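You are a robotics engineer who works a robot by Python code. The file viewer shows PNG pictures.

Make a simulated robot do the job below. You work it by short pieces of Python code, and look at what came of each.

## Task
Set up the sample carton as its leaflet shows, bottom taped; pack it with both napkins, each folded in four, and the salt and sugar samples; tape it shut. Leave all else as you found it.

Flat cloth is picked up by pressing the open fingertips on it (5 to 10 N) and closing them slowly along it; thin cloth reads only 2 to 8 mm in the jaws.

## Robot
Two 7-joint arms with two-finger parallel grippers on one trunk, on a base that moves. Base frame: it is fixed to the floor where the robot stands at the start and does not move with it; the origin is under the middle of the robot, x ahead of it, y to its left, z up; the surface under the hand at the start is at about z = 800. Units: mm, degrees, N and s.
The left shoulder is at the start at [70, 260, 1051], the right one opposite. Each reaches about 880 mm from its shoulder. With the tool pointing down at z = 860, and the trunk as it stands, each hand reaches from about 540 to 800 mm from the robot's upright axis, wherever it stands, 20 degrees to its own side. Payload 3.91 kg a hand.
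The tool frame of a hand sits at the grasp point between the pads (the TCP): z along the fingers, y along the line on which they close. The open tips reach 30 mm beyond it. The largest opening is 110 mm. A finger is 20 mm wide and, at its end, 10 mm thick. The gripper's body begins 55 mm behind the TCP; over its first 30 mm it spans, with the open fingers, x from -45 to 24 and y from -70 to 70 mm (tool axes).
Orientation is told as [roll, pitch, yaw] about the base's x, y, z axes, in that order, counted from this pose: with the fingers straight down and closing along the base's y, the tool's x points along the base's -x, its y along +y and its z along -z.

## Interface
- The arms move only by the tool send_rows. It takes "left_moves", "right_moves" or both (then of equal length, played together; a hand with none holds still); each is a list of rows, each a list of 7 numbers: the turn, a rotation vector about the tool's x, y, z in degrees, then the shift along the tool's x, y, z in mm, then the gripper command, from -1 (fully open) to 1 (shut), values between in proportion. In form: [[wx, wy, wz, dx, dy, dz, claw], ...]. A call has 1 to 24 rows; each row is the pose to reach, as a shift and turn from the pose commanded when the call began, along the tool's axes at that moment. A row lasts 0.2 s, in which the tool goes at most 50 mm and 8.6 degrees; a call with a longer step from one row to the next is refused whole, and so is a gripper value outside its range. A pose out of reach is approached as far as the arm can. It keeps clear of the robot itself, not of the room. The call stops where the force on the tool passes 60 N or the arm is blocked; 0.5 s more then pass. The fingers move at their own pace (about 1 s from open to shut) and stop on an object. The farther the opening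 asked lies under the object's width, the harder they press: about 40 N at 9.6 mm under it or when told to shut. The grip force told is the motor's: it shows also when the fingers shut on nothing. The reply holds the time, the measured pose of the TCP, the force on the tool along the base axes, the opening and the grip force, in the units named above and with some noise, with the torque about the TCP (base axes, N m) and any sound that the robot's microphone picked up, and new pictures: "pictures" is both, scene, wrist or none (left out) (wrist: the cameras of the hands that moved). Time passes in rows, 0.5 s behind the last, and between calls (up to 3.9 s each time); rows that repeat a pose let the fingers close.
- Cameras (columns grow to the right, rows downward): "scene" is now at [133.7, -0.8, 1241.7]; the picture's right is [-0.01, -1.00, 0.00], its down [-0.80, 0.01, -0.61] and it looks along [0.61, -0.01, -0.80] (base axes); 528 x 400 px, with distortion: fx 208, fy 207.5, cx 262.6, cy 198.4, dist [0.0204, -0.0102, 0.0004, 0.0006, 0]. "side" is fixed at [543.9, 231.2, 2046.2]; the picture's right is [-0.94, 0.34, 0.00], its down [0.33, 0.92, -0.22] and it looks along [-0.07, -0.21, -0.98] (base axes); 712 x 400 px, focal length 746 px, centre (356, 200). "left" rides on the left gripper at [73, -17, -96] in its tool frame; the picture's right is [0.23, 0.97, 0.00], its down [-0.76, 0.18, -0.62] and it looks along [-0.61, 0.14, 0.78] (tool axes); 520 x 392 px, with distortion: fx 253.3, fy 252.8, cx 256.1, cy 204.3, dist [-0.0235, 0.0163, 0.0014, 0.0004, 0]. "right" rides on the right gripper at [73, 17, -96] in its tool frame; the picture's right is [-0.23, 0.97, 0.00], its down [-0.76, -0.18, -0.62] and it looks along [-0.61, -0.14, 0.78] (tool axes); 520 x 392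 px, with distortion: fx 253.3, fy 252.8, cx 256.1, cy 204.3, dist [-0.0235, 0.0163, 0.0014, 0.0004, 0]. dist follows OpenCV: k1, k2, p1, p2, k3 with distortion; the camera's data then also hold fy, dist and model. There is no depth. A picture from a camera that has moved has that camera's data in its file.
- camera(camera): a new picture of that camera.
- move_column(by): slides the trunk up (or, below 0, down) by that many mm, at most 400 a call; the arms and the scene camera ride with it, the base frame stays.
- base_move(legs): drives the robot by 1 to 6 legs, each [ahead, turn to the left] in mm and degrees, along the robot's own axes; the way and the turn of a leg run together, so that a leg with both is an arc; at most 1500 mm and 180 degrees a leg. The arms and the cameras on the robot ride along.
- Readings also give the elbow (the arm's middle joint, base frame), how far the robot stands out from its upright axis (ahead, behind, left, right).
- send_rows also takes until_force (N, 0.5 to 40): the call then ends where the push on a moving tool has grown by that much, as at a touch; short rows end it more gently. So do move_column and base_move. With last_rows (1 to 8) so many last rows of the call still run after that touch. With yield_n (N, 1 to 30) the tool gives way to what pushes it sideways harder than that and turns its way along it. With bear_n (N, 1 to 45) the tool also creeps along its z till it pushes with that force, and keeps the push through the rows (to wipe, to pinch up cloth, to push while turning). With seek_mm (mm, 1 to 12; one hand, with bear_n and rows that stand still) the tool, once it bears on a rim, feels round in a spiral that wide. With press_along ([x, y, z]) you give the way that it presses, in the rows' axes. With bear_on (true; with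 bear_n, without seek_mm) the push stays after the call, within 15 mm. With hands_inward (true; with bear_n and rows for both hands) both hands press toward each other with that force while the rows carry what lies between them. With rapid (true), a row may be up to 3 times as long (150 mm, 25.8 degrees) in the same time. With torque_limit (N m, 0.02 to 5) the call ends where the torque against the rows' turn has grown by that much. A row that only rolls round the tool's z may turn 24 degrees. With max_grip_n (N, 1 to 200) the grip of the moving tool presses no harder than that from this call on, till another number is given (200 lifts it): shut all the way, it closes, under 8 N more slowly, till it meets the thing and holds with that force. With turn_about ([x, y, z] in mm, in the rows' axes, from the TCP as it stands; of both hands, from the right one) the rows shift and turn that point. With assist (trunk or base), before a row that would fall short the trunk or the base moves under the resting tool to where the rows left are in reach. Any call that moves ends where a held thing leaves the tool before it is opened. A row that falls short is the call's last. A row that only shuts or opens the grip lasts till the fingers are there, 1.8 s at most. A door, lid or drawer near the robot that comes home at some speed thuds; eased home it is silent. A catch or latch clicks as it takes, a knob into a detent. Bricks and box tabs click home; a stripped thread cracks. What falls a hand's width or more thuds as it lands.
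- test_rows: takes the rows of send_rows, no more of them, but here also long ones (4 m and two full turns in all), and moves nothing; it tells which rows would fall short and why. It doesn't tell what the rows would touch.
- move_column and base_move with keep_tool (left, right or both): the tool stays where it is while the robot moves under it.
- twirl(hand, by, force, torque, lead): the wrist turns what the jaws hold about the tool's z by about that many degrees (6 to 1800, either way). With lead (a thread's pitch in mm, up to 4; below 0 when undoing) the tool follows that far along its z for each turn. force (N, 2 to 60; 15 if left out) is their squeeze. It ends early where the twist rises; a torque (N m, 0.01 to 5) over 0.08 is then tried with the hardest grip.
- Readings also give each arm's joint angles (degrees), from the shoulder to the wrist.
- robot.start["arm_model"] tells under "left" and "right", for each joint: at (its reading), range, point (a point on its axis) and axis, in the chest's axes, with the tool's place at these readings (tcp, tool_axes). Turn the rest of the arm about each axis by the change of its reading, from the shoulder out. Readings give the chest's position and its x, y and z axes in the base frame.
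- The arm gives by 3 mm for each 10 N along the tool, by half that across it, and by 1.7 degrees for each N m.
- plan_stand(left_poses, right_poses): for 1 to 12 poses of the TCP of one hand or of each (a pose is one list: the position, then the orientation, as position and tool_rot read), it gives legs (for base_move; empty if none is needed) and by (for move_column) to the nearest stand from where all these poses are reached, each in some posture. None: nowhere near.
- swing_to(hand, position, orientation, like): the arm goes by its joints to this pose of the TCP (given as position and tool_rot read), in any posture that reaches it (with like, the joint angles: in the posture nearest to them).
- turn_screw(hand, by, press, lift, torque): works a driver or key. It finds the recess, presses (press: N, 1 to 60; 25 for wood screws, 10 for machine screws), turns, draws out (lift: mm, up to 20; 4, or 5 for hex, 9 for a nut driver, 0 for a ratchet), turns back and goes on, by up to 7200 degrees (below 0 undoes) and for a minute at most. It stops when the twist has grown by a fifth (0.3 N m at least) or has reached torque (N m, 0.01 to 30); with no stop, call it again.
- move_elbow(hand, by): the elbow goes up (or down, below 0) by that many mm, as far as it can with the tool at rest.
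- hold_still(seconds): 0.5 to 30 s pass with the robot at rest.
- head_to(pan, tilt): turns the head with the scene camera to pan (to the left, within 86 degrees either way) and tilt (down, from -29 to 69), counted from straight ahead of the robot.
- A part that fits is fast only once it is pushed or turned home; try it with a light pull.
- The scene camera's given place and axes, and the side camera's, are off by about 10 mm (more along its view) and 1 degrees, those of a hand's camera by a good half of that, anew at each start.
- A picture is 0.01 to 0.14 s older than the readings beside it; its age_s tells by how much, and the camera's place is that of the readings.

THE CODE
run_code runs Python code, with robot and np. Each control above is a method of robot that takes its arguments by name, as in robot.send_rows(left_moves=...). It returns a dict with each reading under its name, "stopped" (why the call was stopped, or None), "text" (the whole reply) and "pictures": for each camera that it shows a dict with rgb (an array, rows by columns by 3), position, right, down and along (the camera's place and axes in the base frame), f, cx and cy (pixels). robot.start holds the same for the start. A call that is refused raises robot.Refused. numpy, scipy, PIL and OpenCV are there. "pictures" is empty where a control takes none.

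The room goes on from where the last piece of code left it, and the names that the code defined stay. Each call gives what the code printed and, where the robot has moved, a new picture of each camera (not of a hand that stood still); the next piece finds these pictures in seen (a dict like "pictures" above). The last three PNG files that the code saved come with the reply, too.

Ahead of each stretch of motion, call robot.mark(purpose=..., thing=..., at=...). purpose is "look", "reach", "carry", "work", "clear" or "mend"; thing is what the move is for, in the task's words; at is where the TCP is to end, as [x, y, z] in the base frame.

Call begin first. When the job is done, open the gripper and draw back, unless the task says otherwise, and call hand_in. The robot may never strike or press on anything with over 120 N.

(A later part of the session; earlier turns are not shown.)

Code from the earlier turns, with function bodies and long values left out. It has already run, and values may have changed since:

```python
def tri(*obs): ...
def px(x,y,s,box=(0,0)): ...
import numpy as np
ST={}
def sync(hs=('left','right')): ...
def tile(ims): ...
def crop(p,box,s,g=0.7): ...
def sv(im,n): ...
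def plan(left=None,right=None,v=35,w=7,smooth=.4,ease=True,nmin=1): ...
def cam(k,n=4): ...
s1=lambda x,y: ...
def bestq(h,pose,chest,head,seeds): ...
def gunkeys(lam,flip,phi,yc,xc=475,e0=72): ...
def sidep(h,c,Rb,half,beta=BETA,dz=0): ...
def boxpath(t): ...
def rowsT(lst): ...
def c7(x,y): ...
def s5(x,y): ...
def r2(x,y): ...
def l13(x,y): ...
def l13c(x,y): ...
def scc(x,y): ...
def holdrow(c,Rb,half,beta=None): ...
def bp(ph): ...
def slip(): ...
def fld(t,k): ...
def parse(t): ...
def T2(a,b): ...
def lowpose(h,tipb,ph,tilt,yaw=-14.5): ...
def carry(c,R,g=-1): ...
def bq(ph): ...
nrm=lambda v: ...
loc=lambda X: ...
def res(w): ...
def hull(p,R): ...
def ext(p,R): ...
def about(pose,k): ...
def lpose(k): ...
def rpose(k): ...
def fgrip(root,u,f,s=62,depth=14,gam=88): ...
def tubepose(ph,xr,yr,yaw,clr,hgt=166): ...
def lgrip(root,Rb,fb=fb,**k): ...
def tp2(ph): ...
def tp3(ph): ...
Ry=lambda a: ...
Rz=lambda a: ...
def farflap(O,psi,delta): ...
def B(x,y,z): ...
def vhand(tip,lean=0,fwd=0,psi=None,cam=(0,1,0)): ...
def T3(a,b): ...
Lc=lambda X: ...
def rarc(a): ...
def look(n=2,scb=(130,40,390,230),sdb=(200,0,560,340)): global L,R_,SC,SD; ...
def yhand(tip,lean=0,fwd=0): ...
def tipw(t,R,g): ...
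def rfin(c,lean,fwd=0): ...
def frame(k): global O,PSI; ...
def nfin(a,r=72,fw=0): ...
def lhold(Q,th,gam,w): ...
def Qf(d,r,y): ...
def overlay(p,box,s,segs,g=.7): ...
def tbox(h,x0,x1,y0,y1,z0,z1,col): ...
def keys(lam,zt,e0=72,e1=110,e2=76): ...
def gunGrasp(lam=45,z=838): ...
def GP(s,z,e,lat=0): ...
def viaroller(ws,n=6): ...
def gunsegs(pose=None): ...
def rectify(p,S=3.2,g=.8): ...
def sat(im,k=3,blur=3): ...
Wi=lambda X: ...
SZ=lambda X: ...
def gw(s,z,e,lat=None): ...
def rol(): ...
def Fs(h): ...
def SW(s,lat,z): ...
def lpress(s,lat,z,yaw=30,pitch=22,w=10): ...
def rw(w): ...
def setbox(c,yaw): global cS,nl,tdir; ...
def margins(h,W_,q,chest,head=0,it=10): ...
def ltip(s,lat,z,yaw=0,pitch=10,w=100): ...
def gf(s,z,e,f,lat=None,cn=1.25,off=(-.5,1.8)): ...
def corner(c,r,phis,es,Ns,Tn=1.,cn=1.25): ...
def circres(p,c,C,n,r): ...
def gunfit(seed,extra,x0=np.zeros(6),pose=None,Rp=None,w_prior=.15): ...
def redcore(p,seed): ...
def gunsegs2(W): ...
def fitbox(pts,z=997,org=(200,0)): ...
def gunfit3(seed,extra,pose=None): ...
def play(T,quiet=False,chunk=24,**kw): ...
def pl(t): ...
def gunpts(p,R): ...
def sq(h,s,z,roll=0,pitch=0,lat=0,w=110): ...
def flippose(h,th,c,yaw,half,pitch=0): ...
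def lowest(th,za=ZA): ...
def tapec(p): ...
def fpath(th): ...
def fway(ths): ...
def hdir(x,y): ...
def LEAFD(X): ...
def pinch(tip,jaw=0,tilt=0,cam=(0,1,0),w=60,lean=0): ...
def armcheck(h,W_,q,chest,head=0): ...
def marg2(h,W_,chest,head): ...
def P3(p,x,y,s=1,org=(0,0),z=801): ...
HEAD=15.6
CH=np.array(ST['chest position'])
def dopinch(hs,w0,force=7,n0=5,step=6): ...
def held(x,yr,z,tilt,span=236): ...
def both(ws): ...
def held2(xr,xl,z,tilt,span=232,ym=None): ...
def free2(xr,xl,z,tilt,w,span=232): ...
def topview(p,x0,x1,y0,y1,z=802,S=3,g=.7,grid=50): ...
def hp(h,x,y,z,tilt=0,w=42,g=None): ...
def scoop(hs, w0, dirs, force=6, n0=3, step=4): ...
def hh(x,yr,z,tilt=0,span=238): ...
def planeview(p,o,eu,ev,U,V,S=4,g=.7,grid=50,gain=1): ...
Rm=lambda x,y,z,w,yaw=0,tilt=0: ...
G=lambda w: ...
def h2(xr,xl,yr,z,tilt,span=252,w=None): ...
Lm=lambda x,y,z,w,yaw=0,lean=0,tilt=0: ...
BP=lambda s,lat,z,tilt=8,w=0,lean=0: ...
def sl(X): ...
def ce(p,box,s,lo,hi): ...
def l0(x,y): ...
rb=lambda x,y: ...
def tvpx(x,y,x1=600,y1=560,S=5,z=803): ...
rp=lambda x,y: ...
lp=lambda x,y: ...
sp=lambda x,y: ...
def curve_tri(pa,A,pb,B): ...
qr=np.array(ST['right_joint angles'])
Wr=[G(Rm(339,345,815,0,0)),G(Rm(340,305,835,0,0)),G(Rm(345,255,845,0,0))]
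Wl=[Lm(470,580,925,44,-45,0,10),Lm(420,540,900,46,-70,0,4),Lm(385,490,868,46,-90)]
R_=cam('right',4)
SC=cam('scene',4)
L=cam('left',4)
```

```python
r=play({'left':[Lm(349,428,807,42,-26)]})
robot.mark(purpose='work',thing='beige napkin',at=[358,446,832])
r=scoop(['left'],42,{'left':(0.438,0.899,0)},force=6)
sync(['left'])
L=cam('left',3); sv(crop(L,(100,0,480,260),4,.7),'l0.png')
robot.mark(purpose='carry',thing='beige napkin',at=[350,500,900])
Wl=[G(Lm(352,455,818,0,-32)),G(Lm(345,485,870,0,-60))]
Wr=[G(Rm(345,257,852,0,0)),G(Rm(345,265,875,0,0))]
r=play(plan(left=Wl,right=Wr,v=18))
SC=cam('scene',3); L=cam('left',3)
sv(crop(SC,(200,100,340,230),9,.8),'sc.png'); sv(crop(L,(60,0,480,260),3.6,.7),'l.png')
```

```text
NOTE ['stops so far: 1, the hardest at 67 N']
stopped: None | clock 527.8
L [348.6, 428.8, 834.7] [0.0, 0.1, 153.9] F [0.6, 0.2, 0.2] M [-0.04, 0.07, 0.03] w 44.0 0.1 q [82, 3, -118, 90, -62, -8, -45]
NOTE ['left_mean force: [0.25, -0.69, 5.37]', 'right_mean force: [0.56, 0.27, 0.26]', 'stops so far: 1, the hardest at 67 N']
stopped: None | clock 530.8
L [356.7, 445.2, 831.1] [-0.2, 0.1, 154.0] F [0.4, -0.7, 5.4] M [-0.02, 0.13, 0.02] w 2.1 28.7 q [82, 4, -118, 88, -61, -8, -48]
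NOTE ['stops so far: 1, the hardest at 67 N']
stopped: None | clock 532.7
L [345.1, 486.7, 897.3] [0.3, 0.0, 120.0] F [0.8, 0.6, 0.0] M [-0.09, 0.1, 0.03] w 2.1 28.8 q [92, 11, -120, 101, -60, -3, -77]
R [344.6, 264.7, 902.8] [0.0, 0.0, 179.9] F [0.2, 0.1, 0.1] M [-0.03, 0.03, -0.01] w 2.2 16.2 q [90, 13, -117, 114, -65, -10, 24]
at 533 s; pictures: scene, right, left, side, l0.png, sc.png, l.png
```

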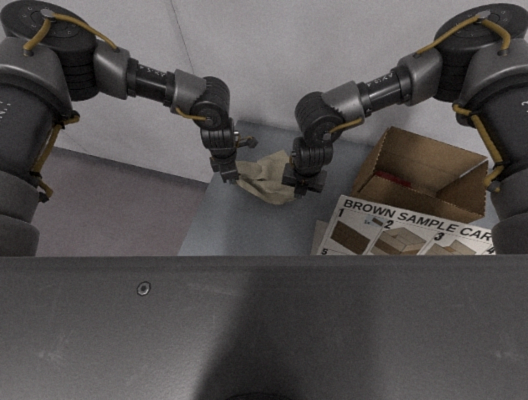

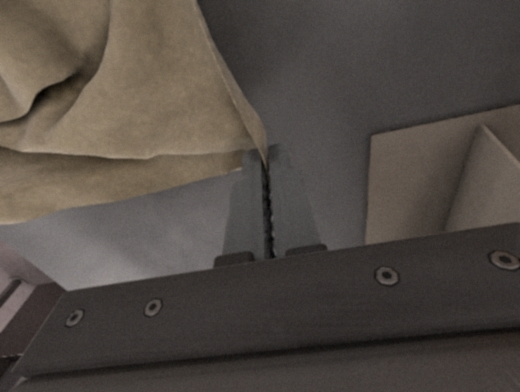

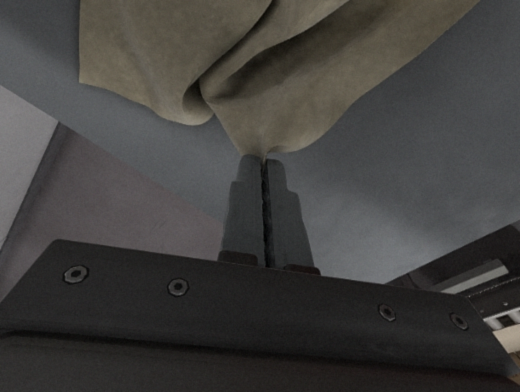

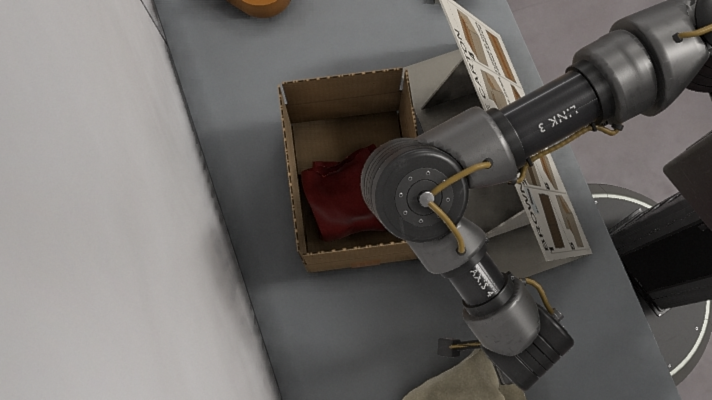

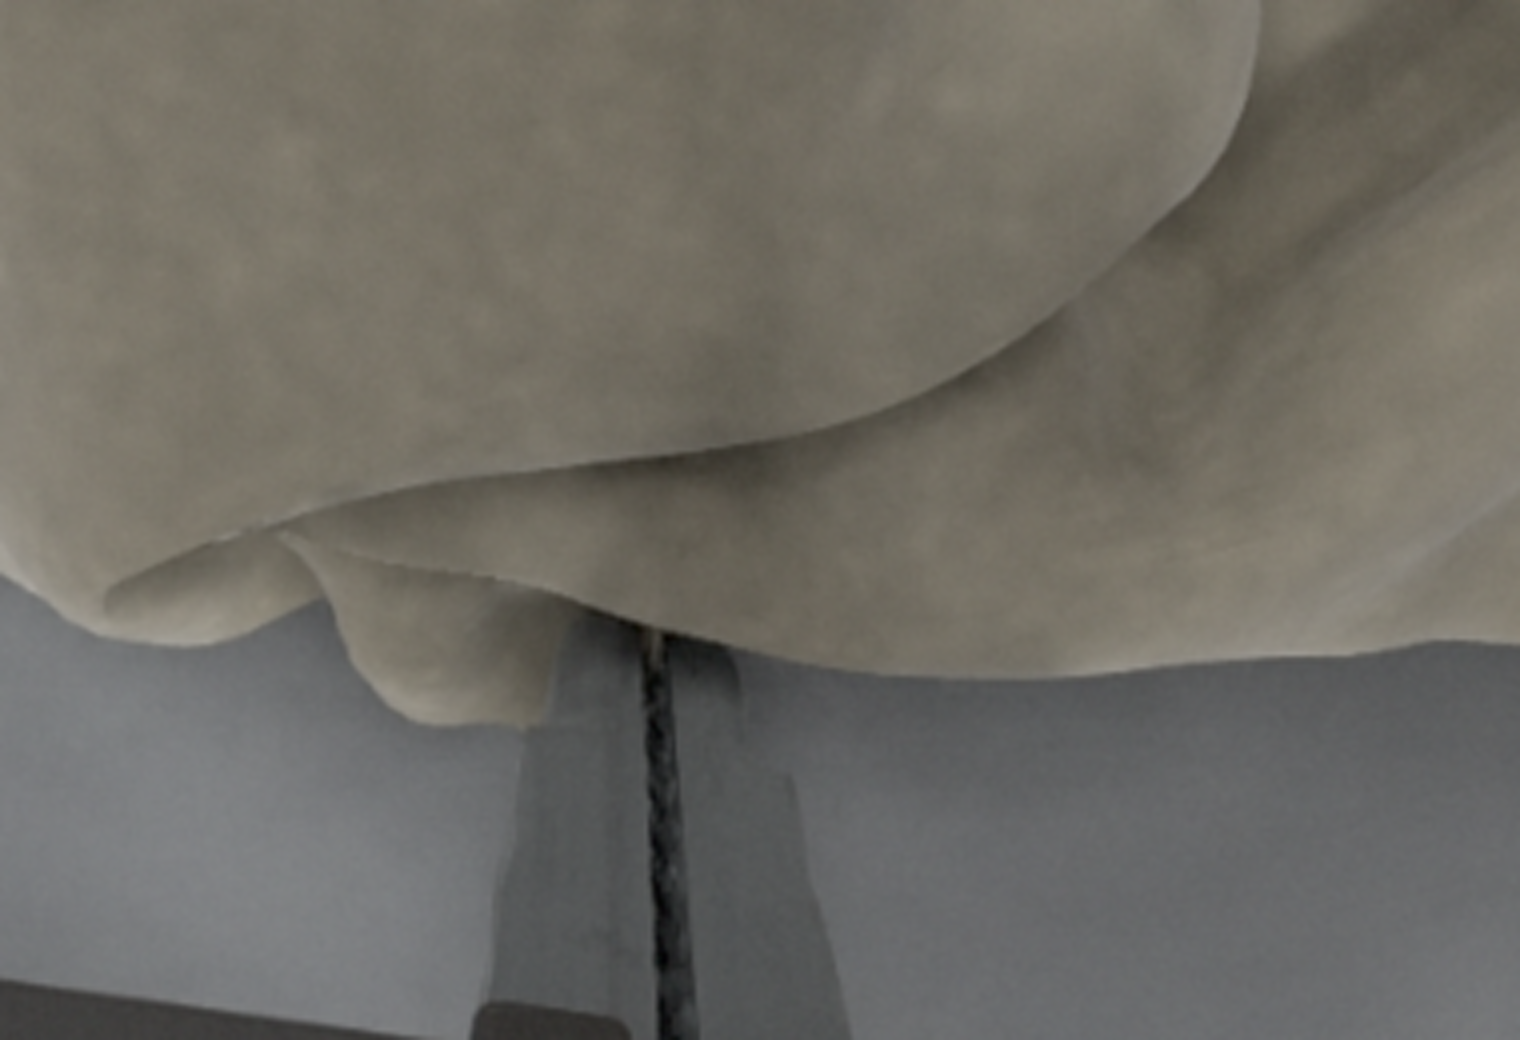

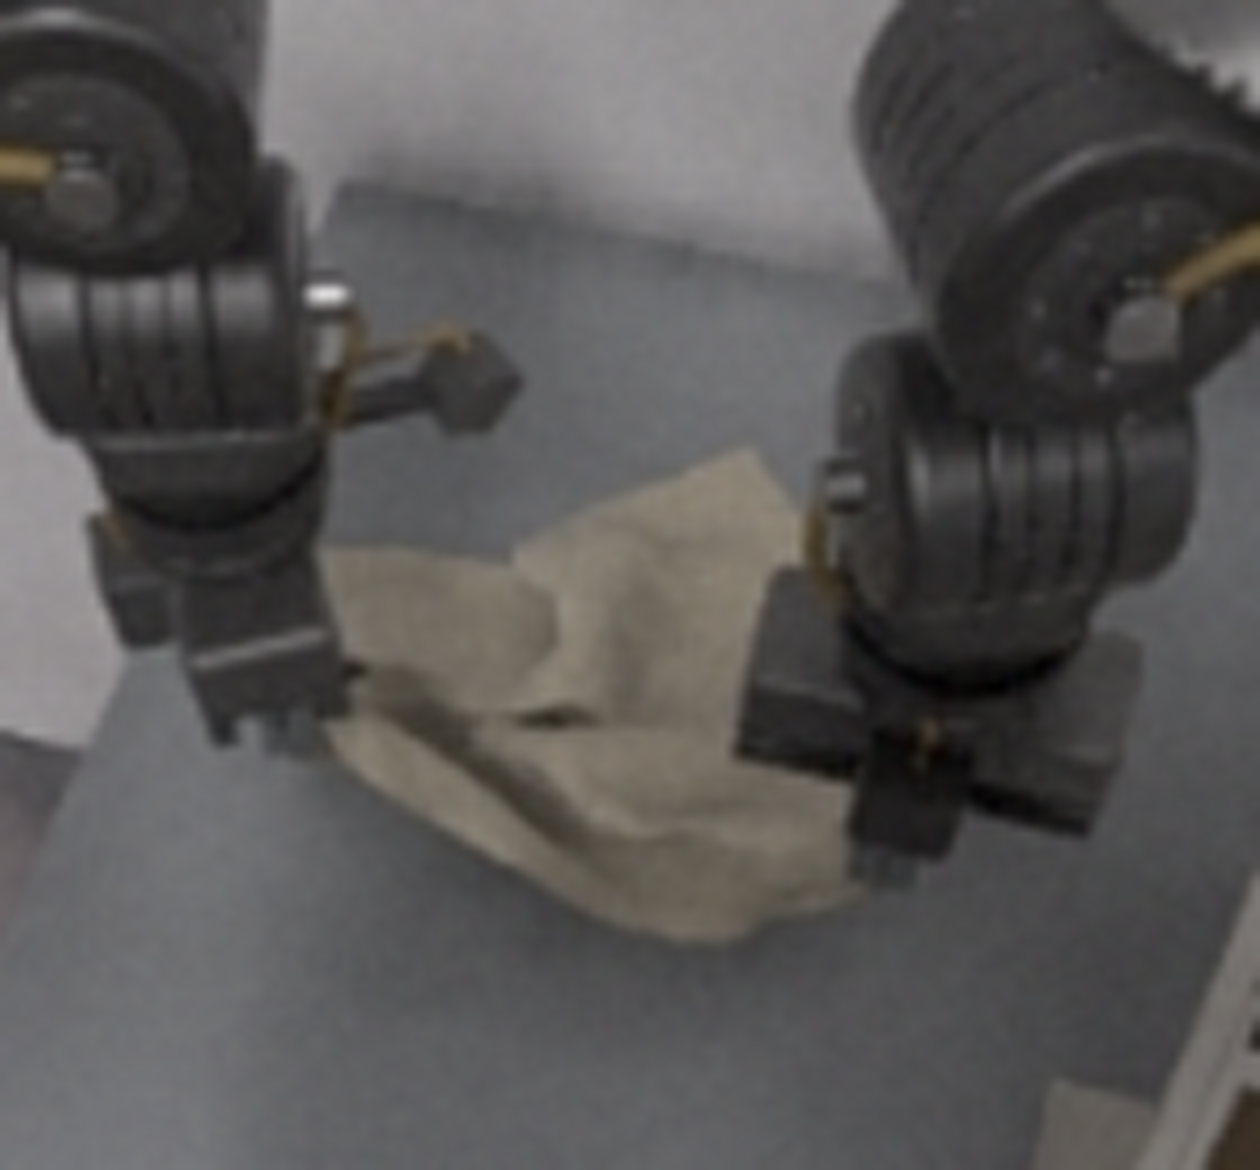

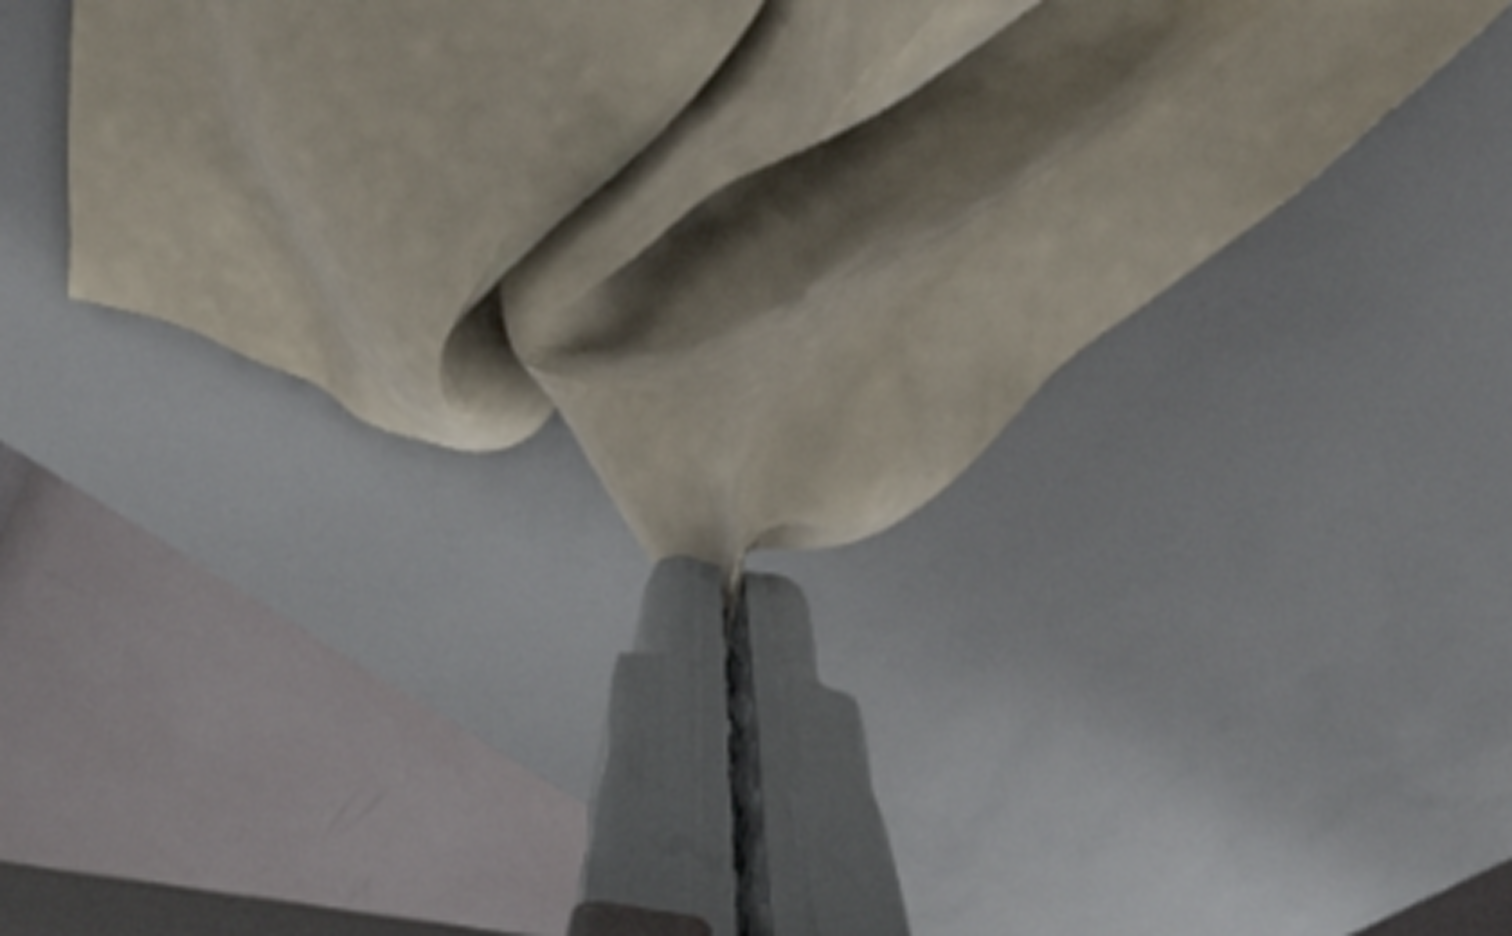

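```python
robot.mark(purpose='carry',thing='beige napkin',at=[315,280,1125])
Wl=[G(Lm(360,520,950,0,-75)),G(Lm(360,534,1050,0,-82)),G(Lm(335,538,1100,0,-85)),G(Lm(315,538,1105,0,-85))]
Wr=[G(Rm(360,274,950,0,0)),G(Rm(360,280,1050,0,0)),G(Rm(335,282,1100,0,0)),G(Rm(315,282,1105,0,0))]
r=play(plan(left=Wl,right=Wr,v=20))
SC=cam('scene',1);SD=cam('side',1);L=cam('left',1);R_=cam('right',1)
sv(crop(SC,(160,100,350,240),7.5,.8),'sc.png'); sv(tile([crop(L,(140,0,400,260),3),crop(R_,(60,0,320,260),3)]),'lr.png'); sv(crop(SD,(470,300,640,400),8),'sd.png')
```

```text
NOTE ['stops so far: 1, the hardest at 67 N']
stopped: None | clock 536.2
L [317.4, 540.4, 1132.0] [0.4, 0.3, 95.1] F [0.7, 0.3, 0.3] M [-0.09, 0.09, 0.04] w 2.1 28.5 q [122, 24, -112, 117, -69, 22, -98]
R [315.6, 283.1, 1132.6] [0.0, 0.0, 179.9] F [0.4, 0.8, 0.0] M [-0.06, 0.07, 0.01] w 2.2 16.7 q [119, 13, -102, 126, -69, 20, 40]
at 537 s; pictures: scene, right, left, side, sc.png, lr.png, sd.png
```

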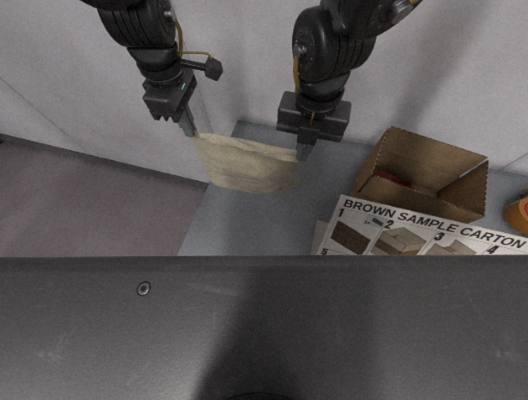

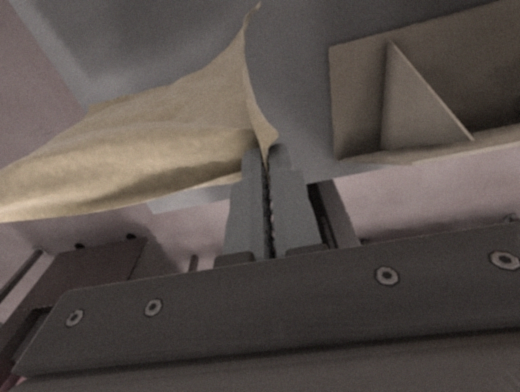

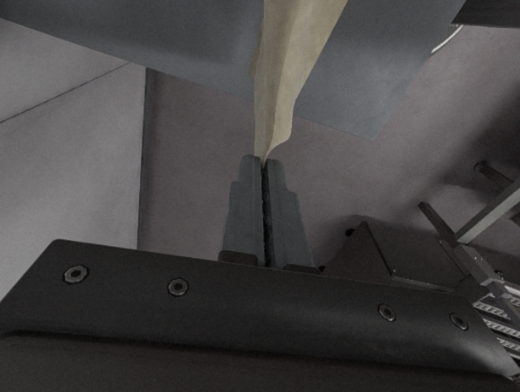

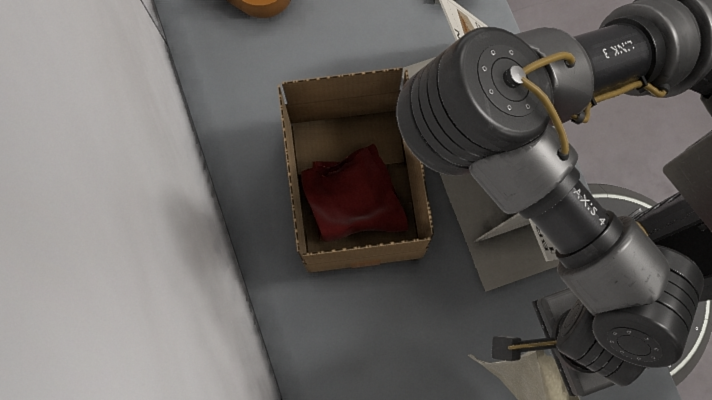

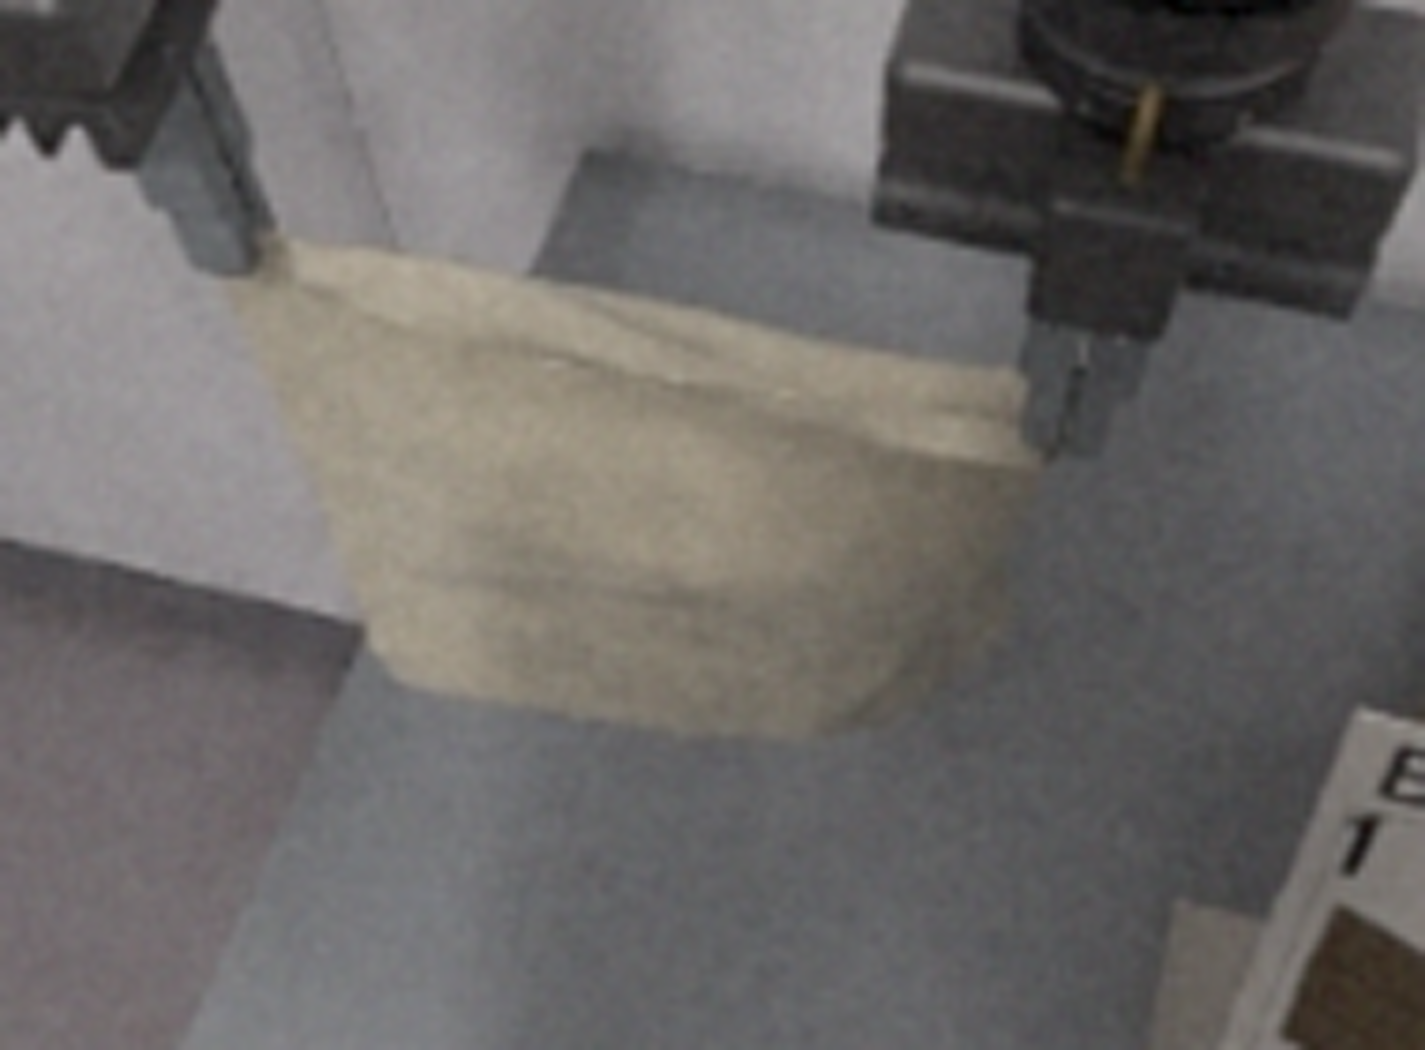

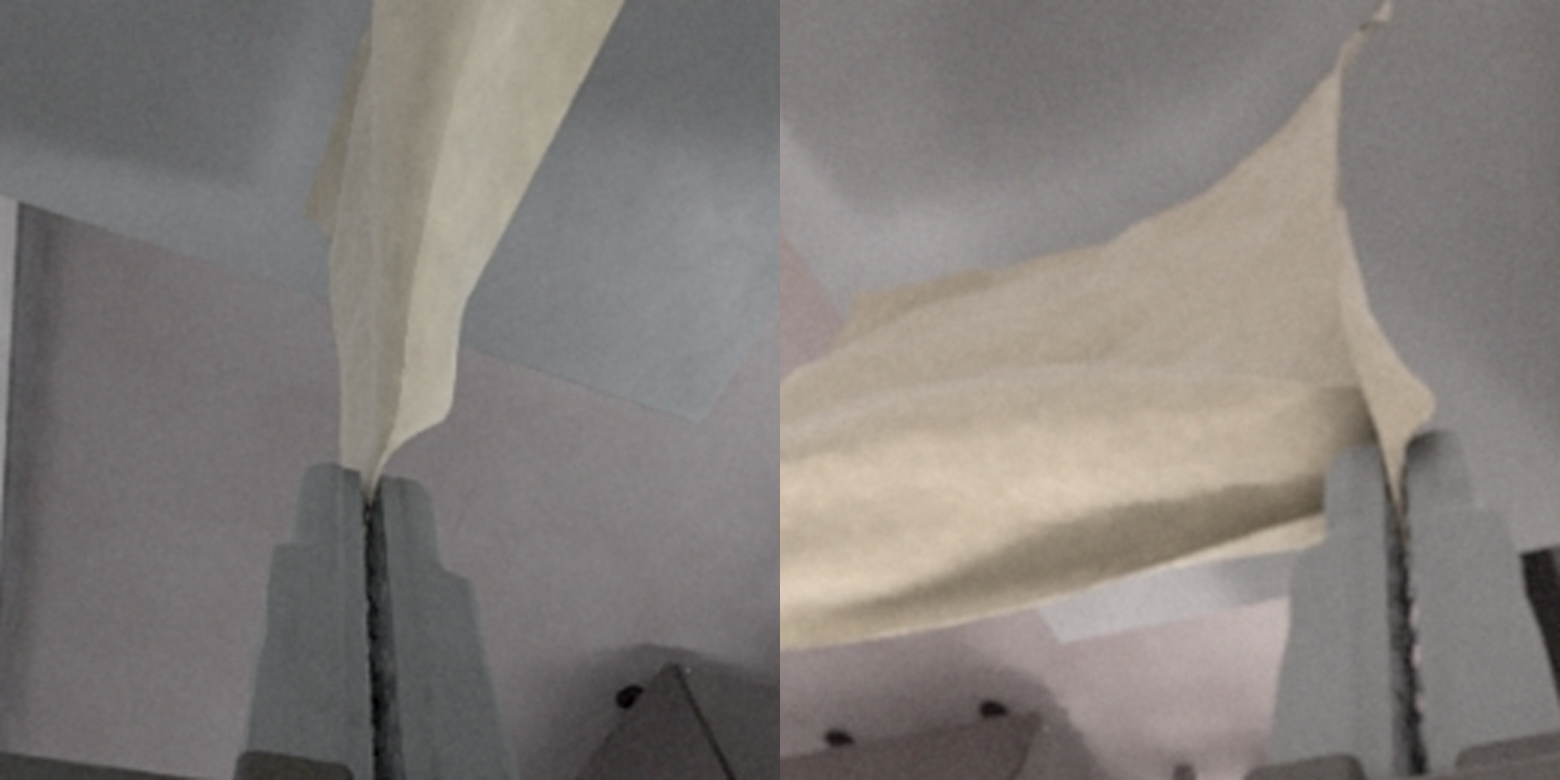

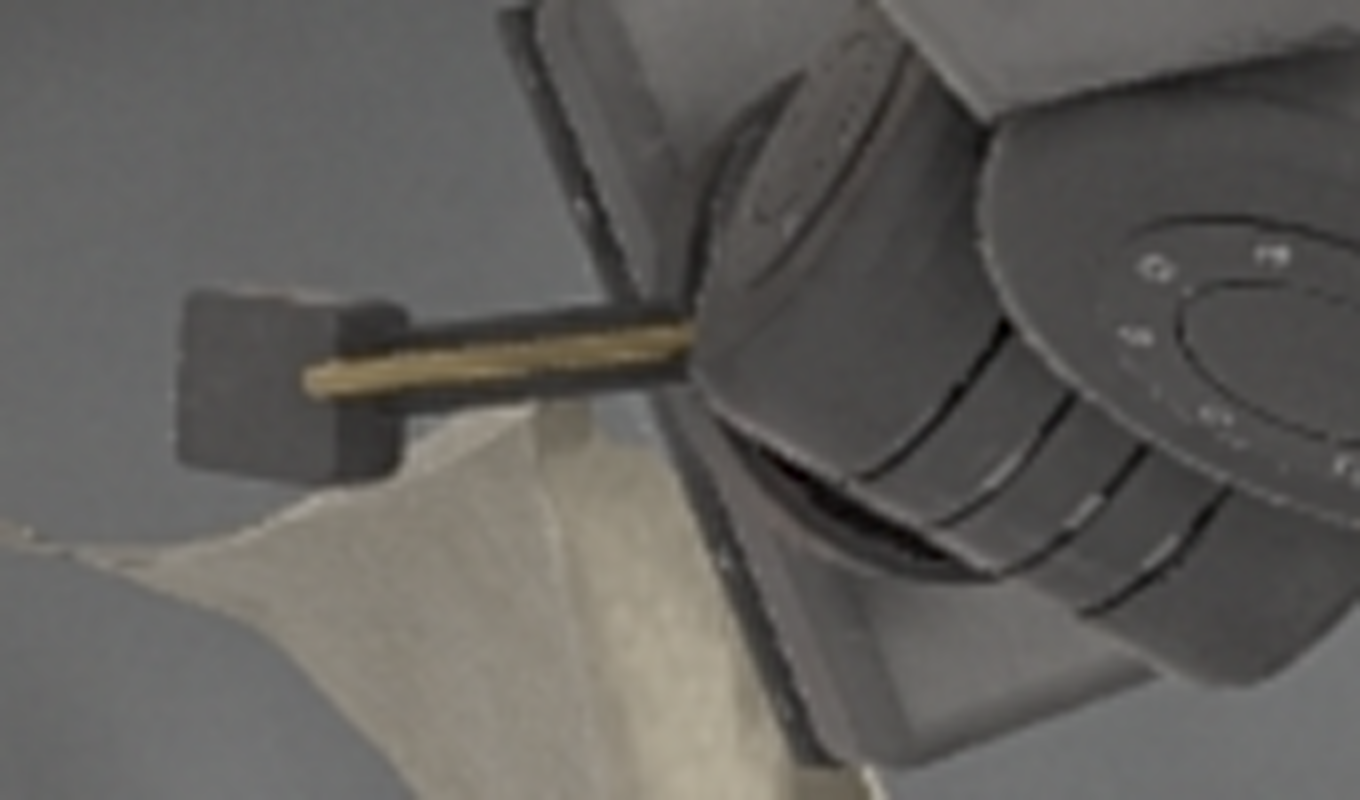

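```python
print('LL',tri((L,*px(308,213,3,(140,0))),(R_,*px(75,297,3,(60,0)))),tri((L,*px(308,213,3,(140,0))),(R_,*px(75,297,3,(60,0))),(SC,*px(400,685,7.5,(160,100)))))
print('LR',tri((SD,*px(-10,515,8,(470,300))),(R_,*px(608,5,3,(60,0)))))
SC=cam('scene',1);SD=cam('side',1);L=cam('left',1);R_=cam('right',1)
sv(crop(SC,(160,100,350,240),7.5,.8),'sc.png'); sv(crop(R_,(0,0,320,260),4.5),'r.png'); sv(crop(SD,(440,300,610,400),8),'sd.png')
```

```text
LL (array([336.1, 539.5, 847.1]), [1.5, 1.5]) (array([328.8, 557.2, 806.6]), [11.4, 10.2, 9.8])
LR (array([385.1, 274.1, 867.3]), [8.3, 8.3])
at 539 s; pictures: sc.png, r.png, sd.png
```

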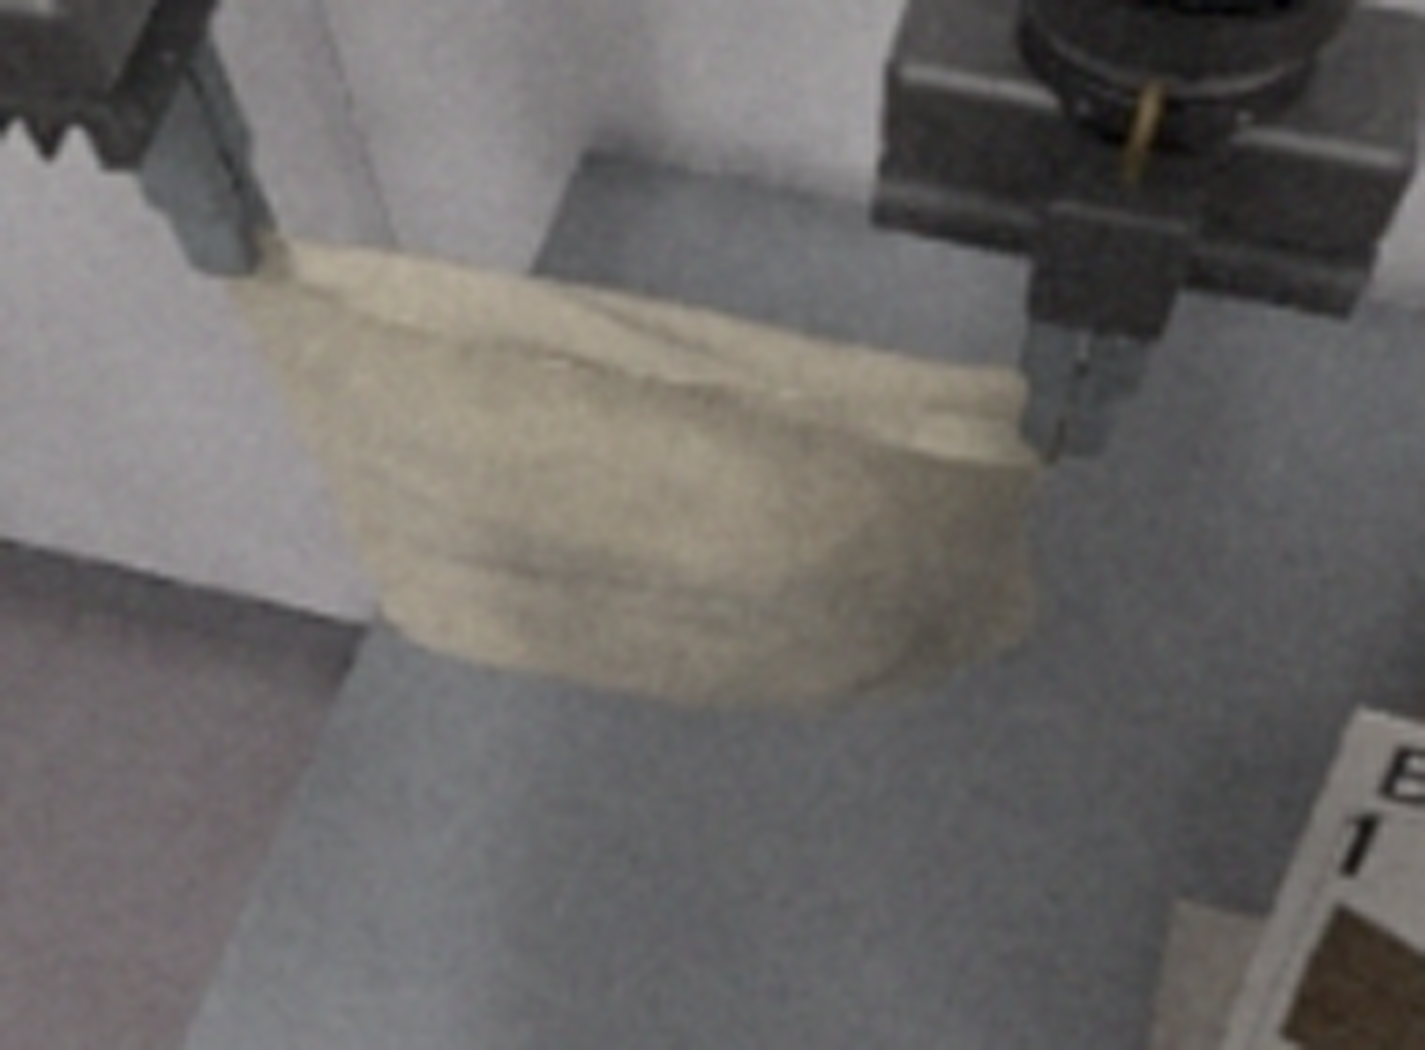

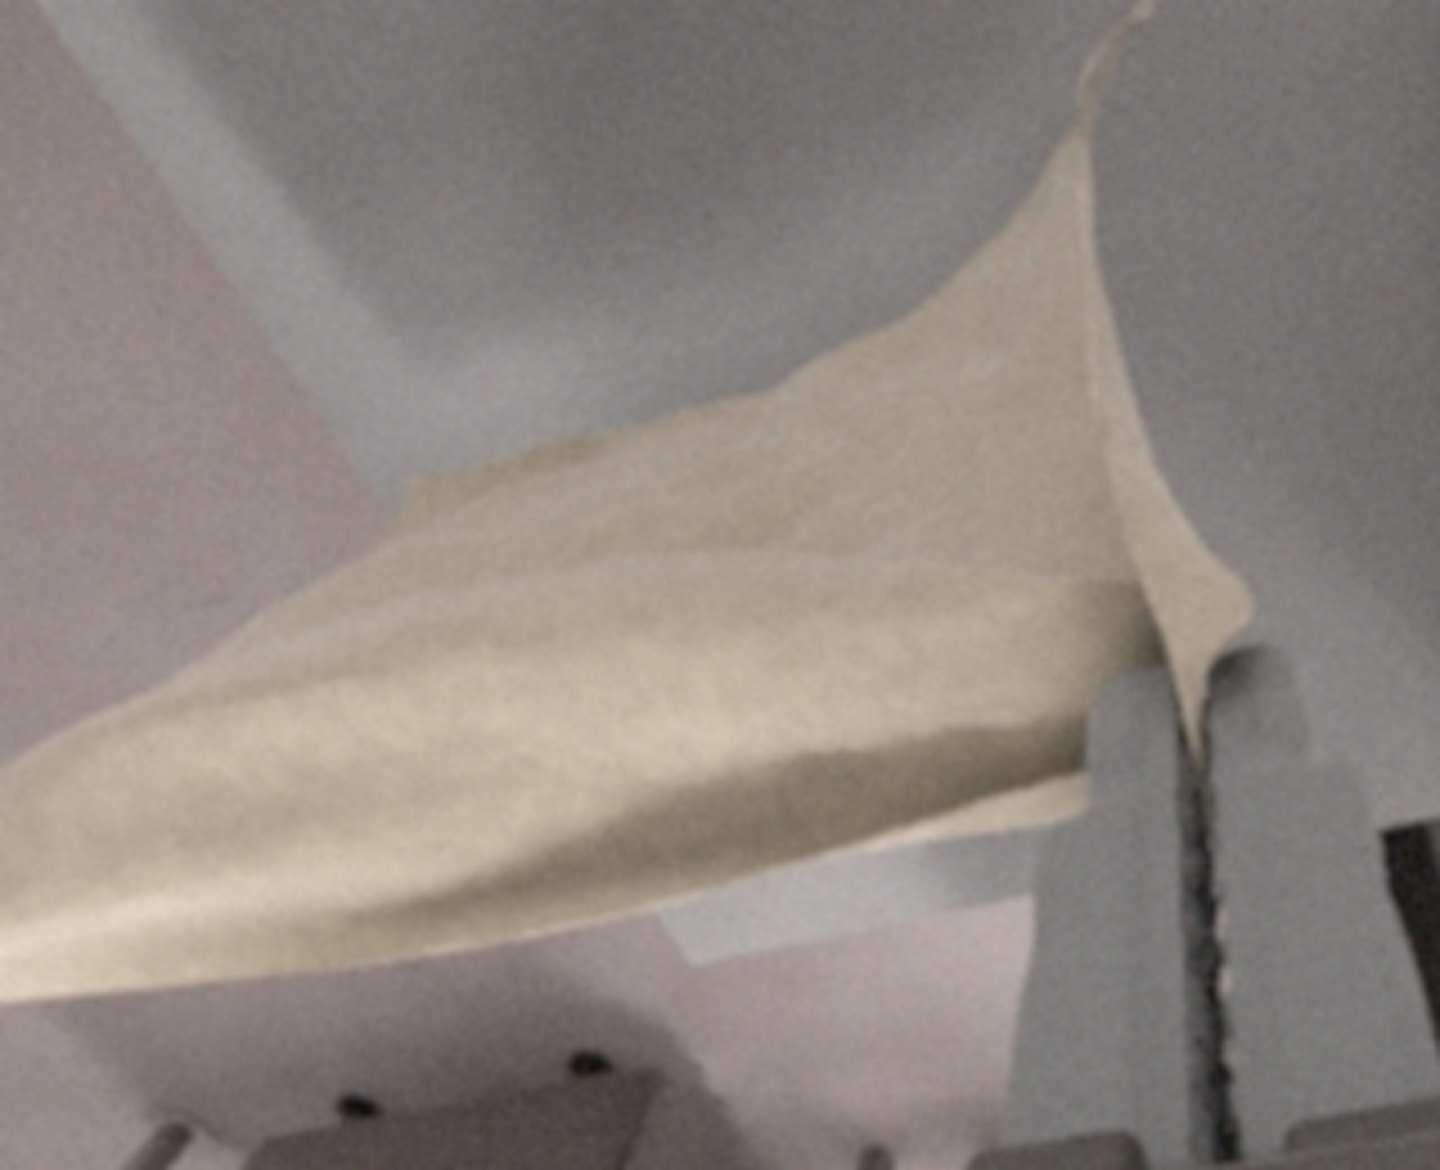

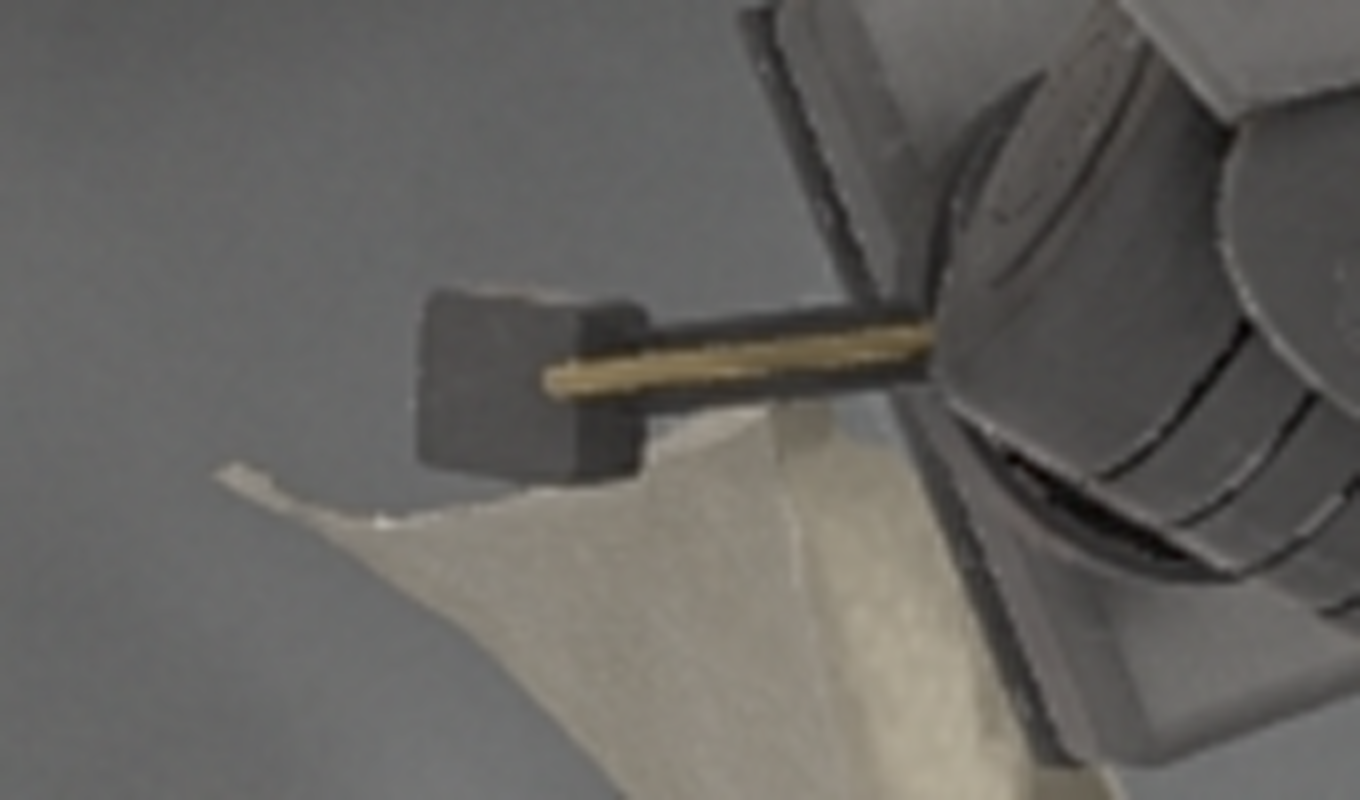

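```python
qr=np.array(ST['right_joint angles'])
armcheck('right',[G(Rm(312,281,1075,0,0,-28)),G(Rm(340,281,1030,0,0,-28)),G(Rm(400,281,975,0,0,-25)),G(Rm(465,281,912,0,0,-18))],qr,CH,HEAD)
robot.mark(purpose='work',thing='beige napkin',at=[325,281,1100])
r=play(plan(left=[G(Lm(312,540,1076,0,-85))],right=[G(Rm(312,281,1076,0,0,-28))],v=12,w=4))
SC=cam('scene',1);SD=cam('side',1);L=cam('left',1);R_=cam('right',1)
sv(crop(SC,(160,100,350,240),7.5,.8),'sc.png'); sv(tile([crop(L,(140,0,400,260),3),crop(R_,(20,0,320,260),3)]),'lr.png'); sv(crop(SD,(440,300,610,400),8),'sd.png')
```

```text
r [ 326.  281. 1101.] err 0 marg 26 [113, 17, -112, 109, -58, 43, 22] el [ 411.   39. 1414.] leaf 159 xmax 415
  r [ 354.  281. 1056.] err 0 marg 24 [108, 16, -115, 103, -60, 40, 14] el [ 421.   49. 1381.] leaf 157 xmax 443
  r [ 413.  281. 1002.] err 0 marg 21 [102, 13, -120, 89, -63, 38, 2] el [ 427.   71. 1345.] leaf 196 xmax 493
  r [474. 281. 941.] err 0 marg 20 [95, 9, -122, 73, -64, 32, -10] el [ 429.   95. 1298.] leaf 231 xmax 533
NOTE ['stops so far: 1, the hardest at 67 N']
stopped: None | clock 541.3
L [313.6, 542.2, 1103.7] [0.4, 0.3, 95.1] F [0.8, -0.3, 0.4] M [-0.1, 0.12, 0.05] w 2.1 29.3 q [119, 24, -114, 119, -67, 18, -97]
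R [326.3, 282.1, 1100.3] [0.2, -27.9, 179.6] F [0.3, 1.1, 0.4] M [-0.03, 0.02, 0.0] w 2.2 17.3 q [109, 18, -106, 109, -65, 40, 20]
at 542 s; pictures: scene, right, left, side, sc.png, lr.png, sd.png
```

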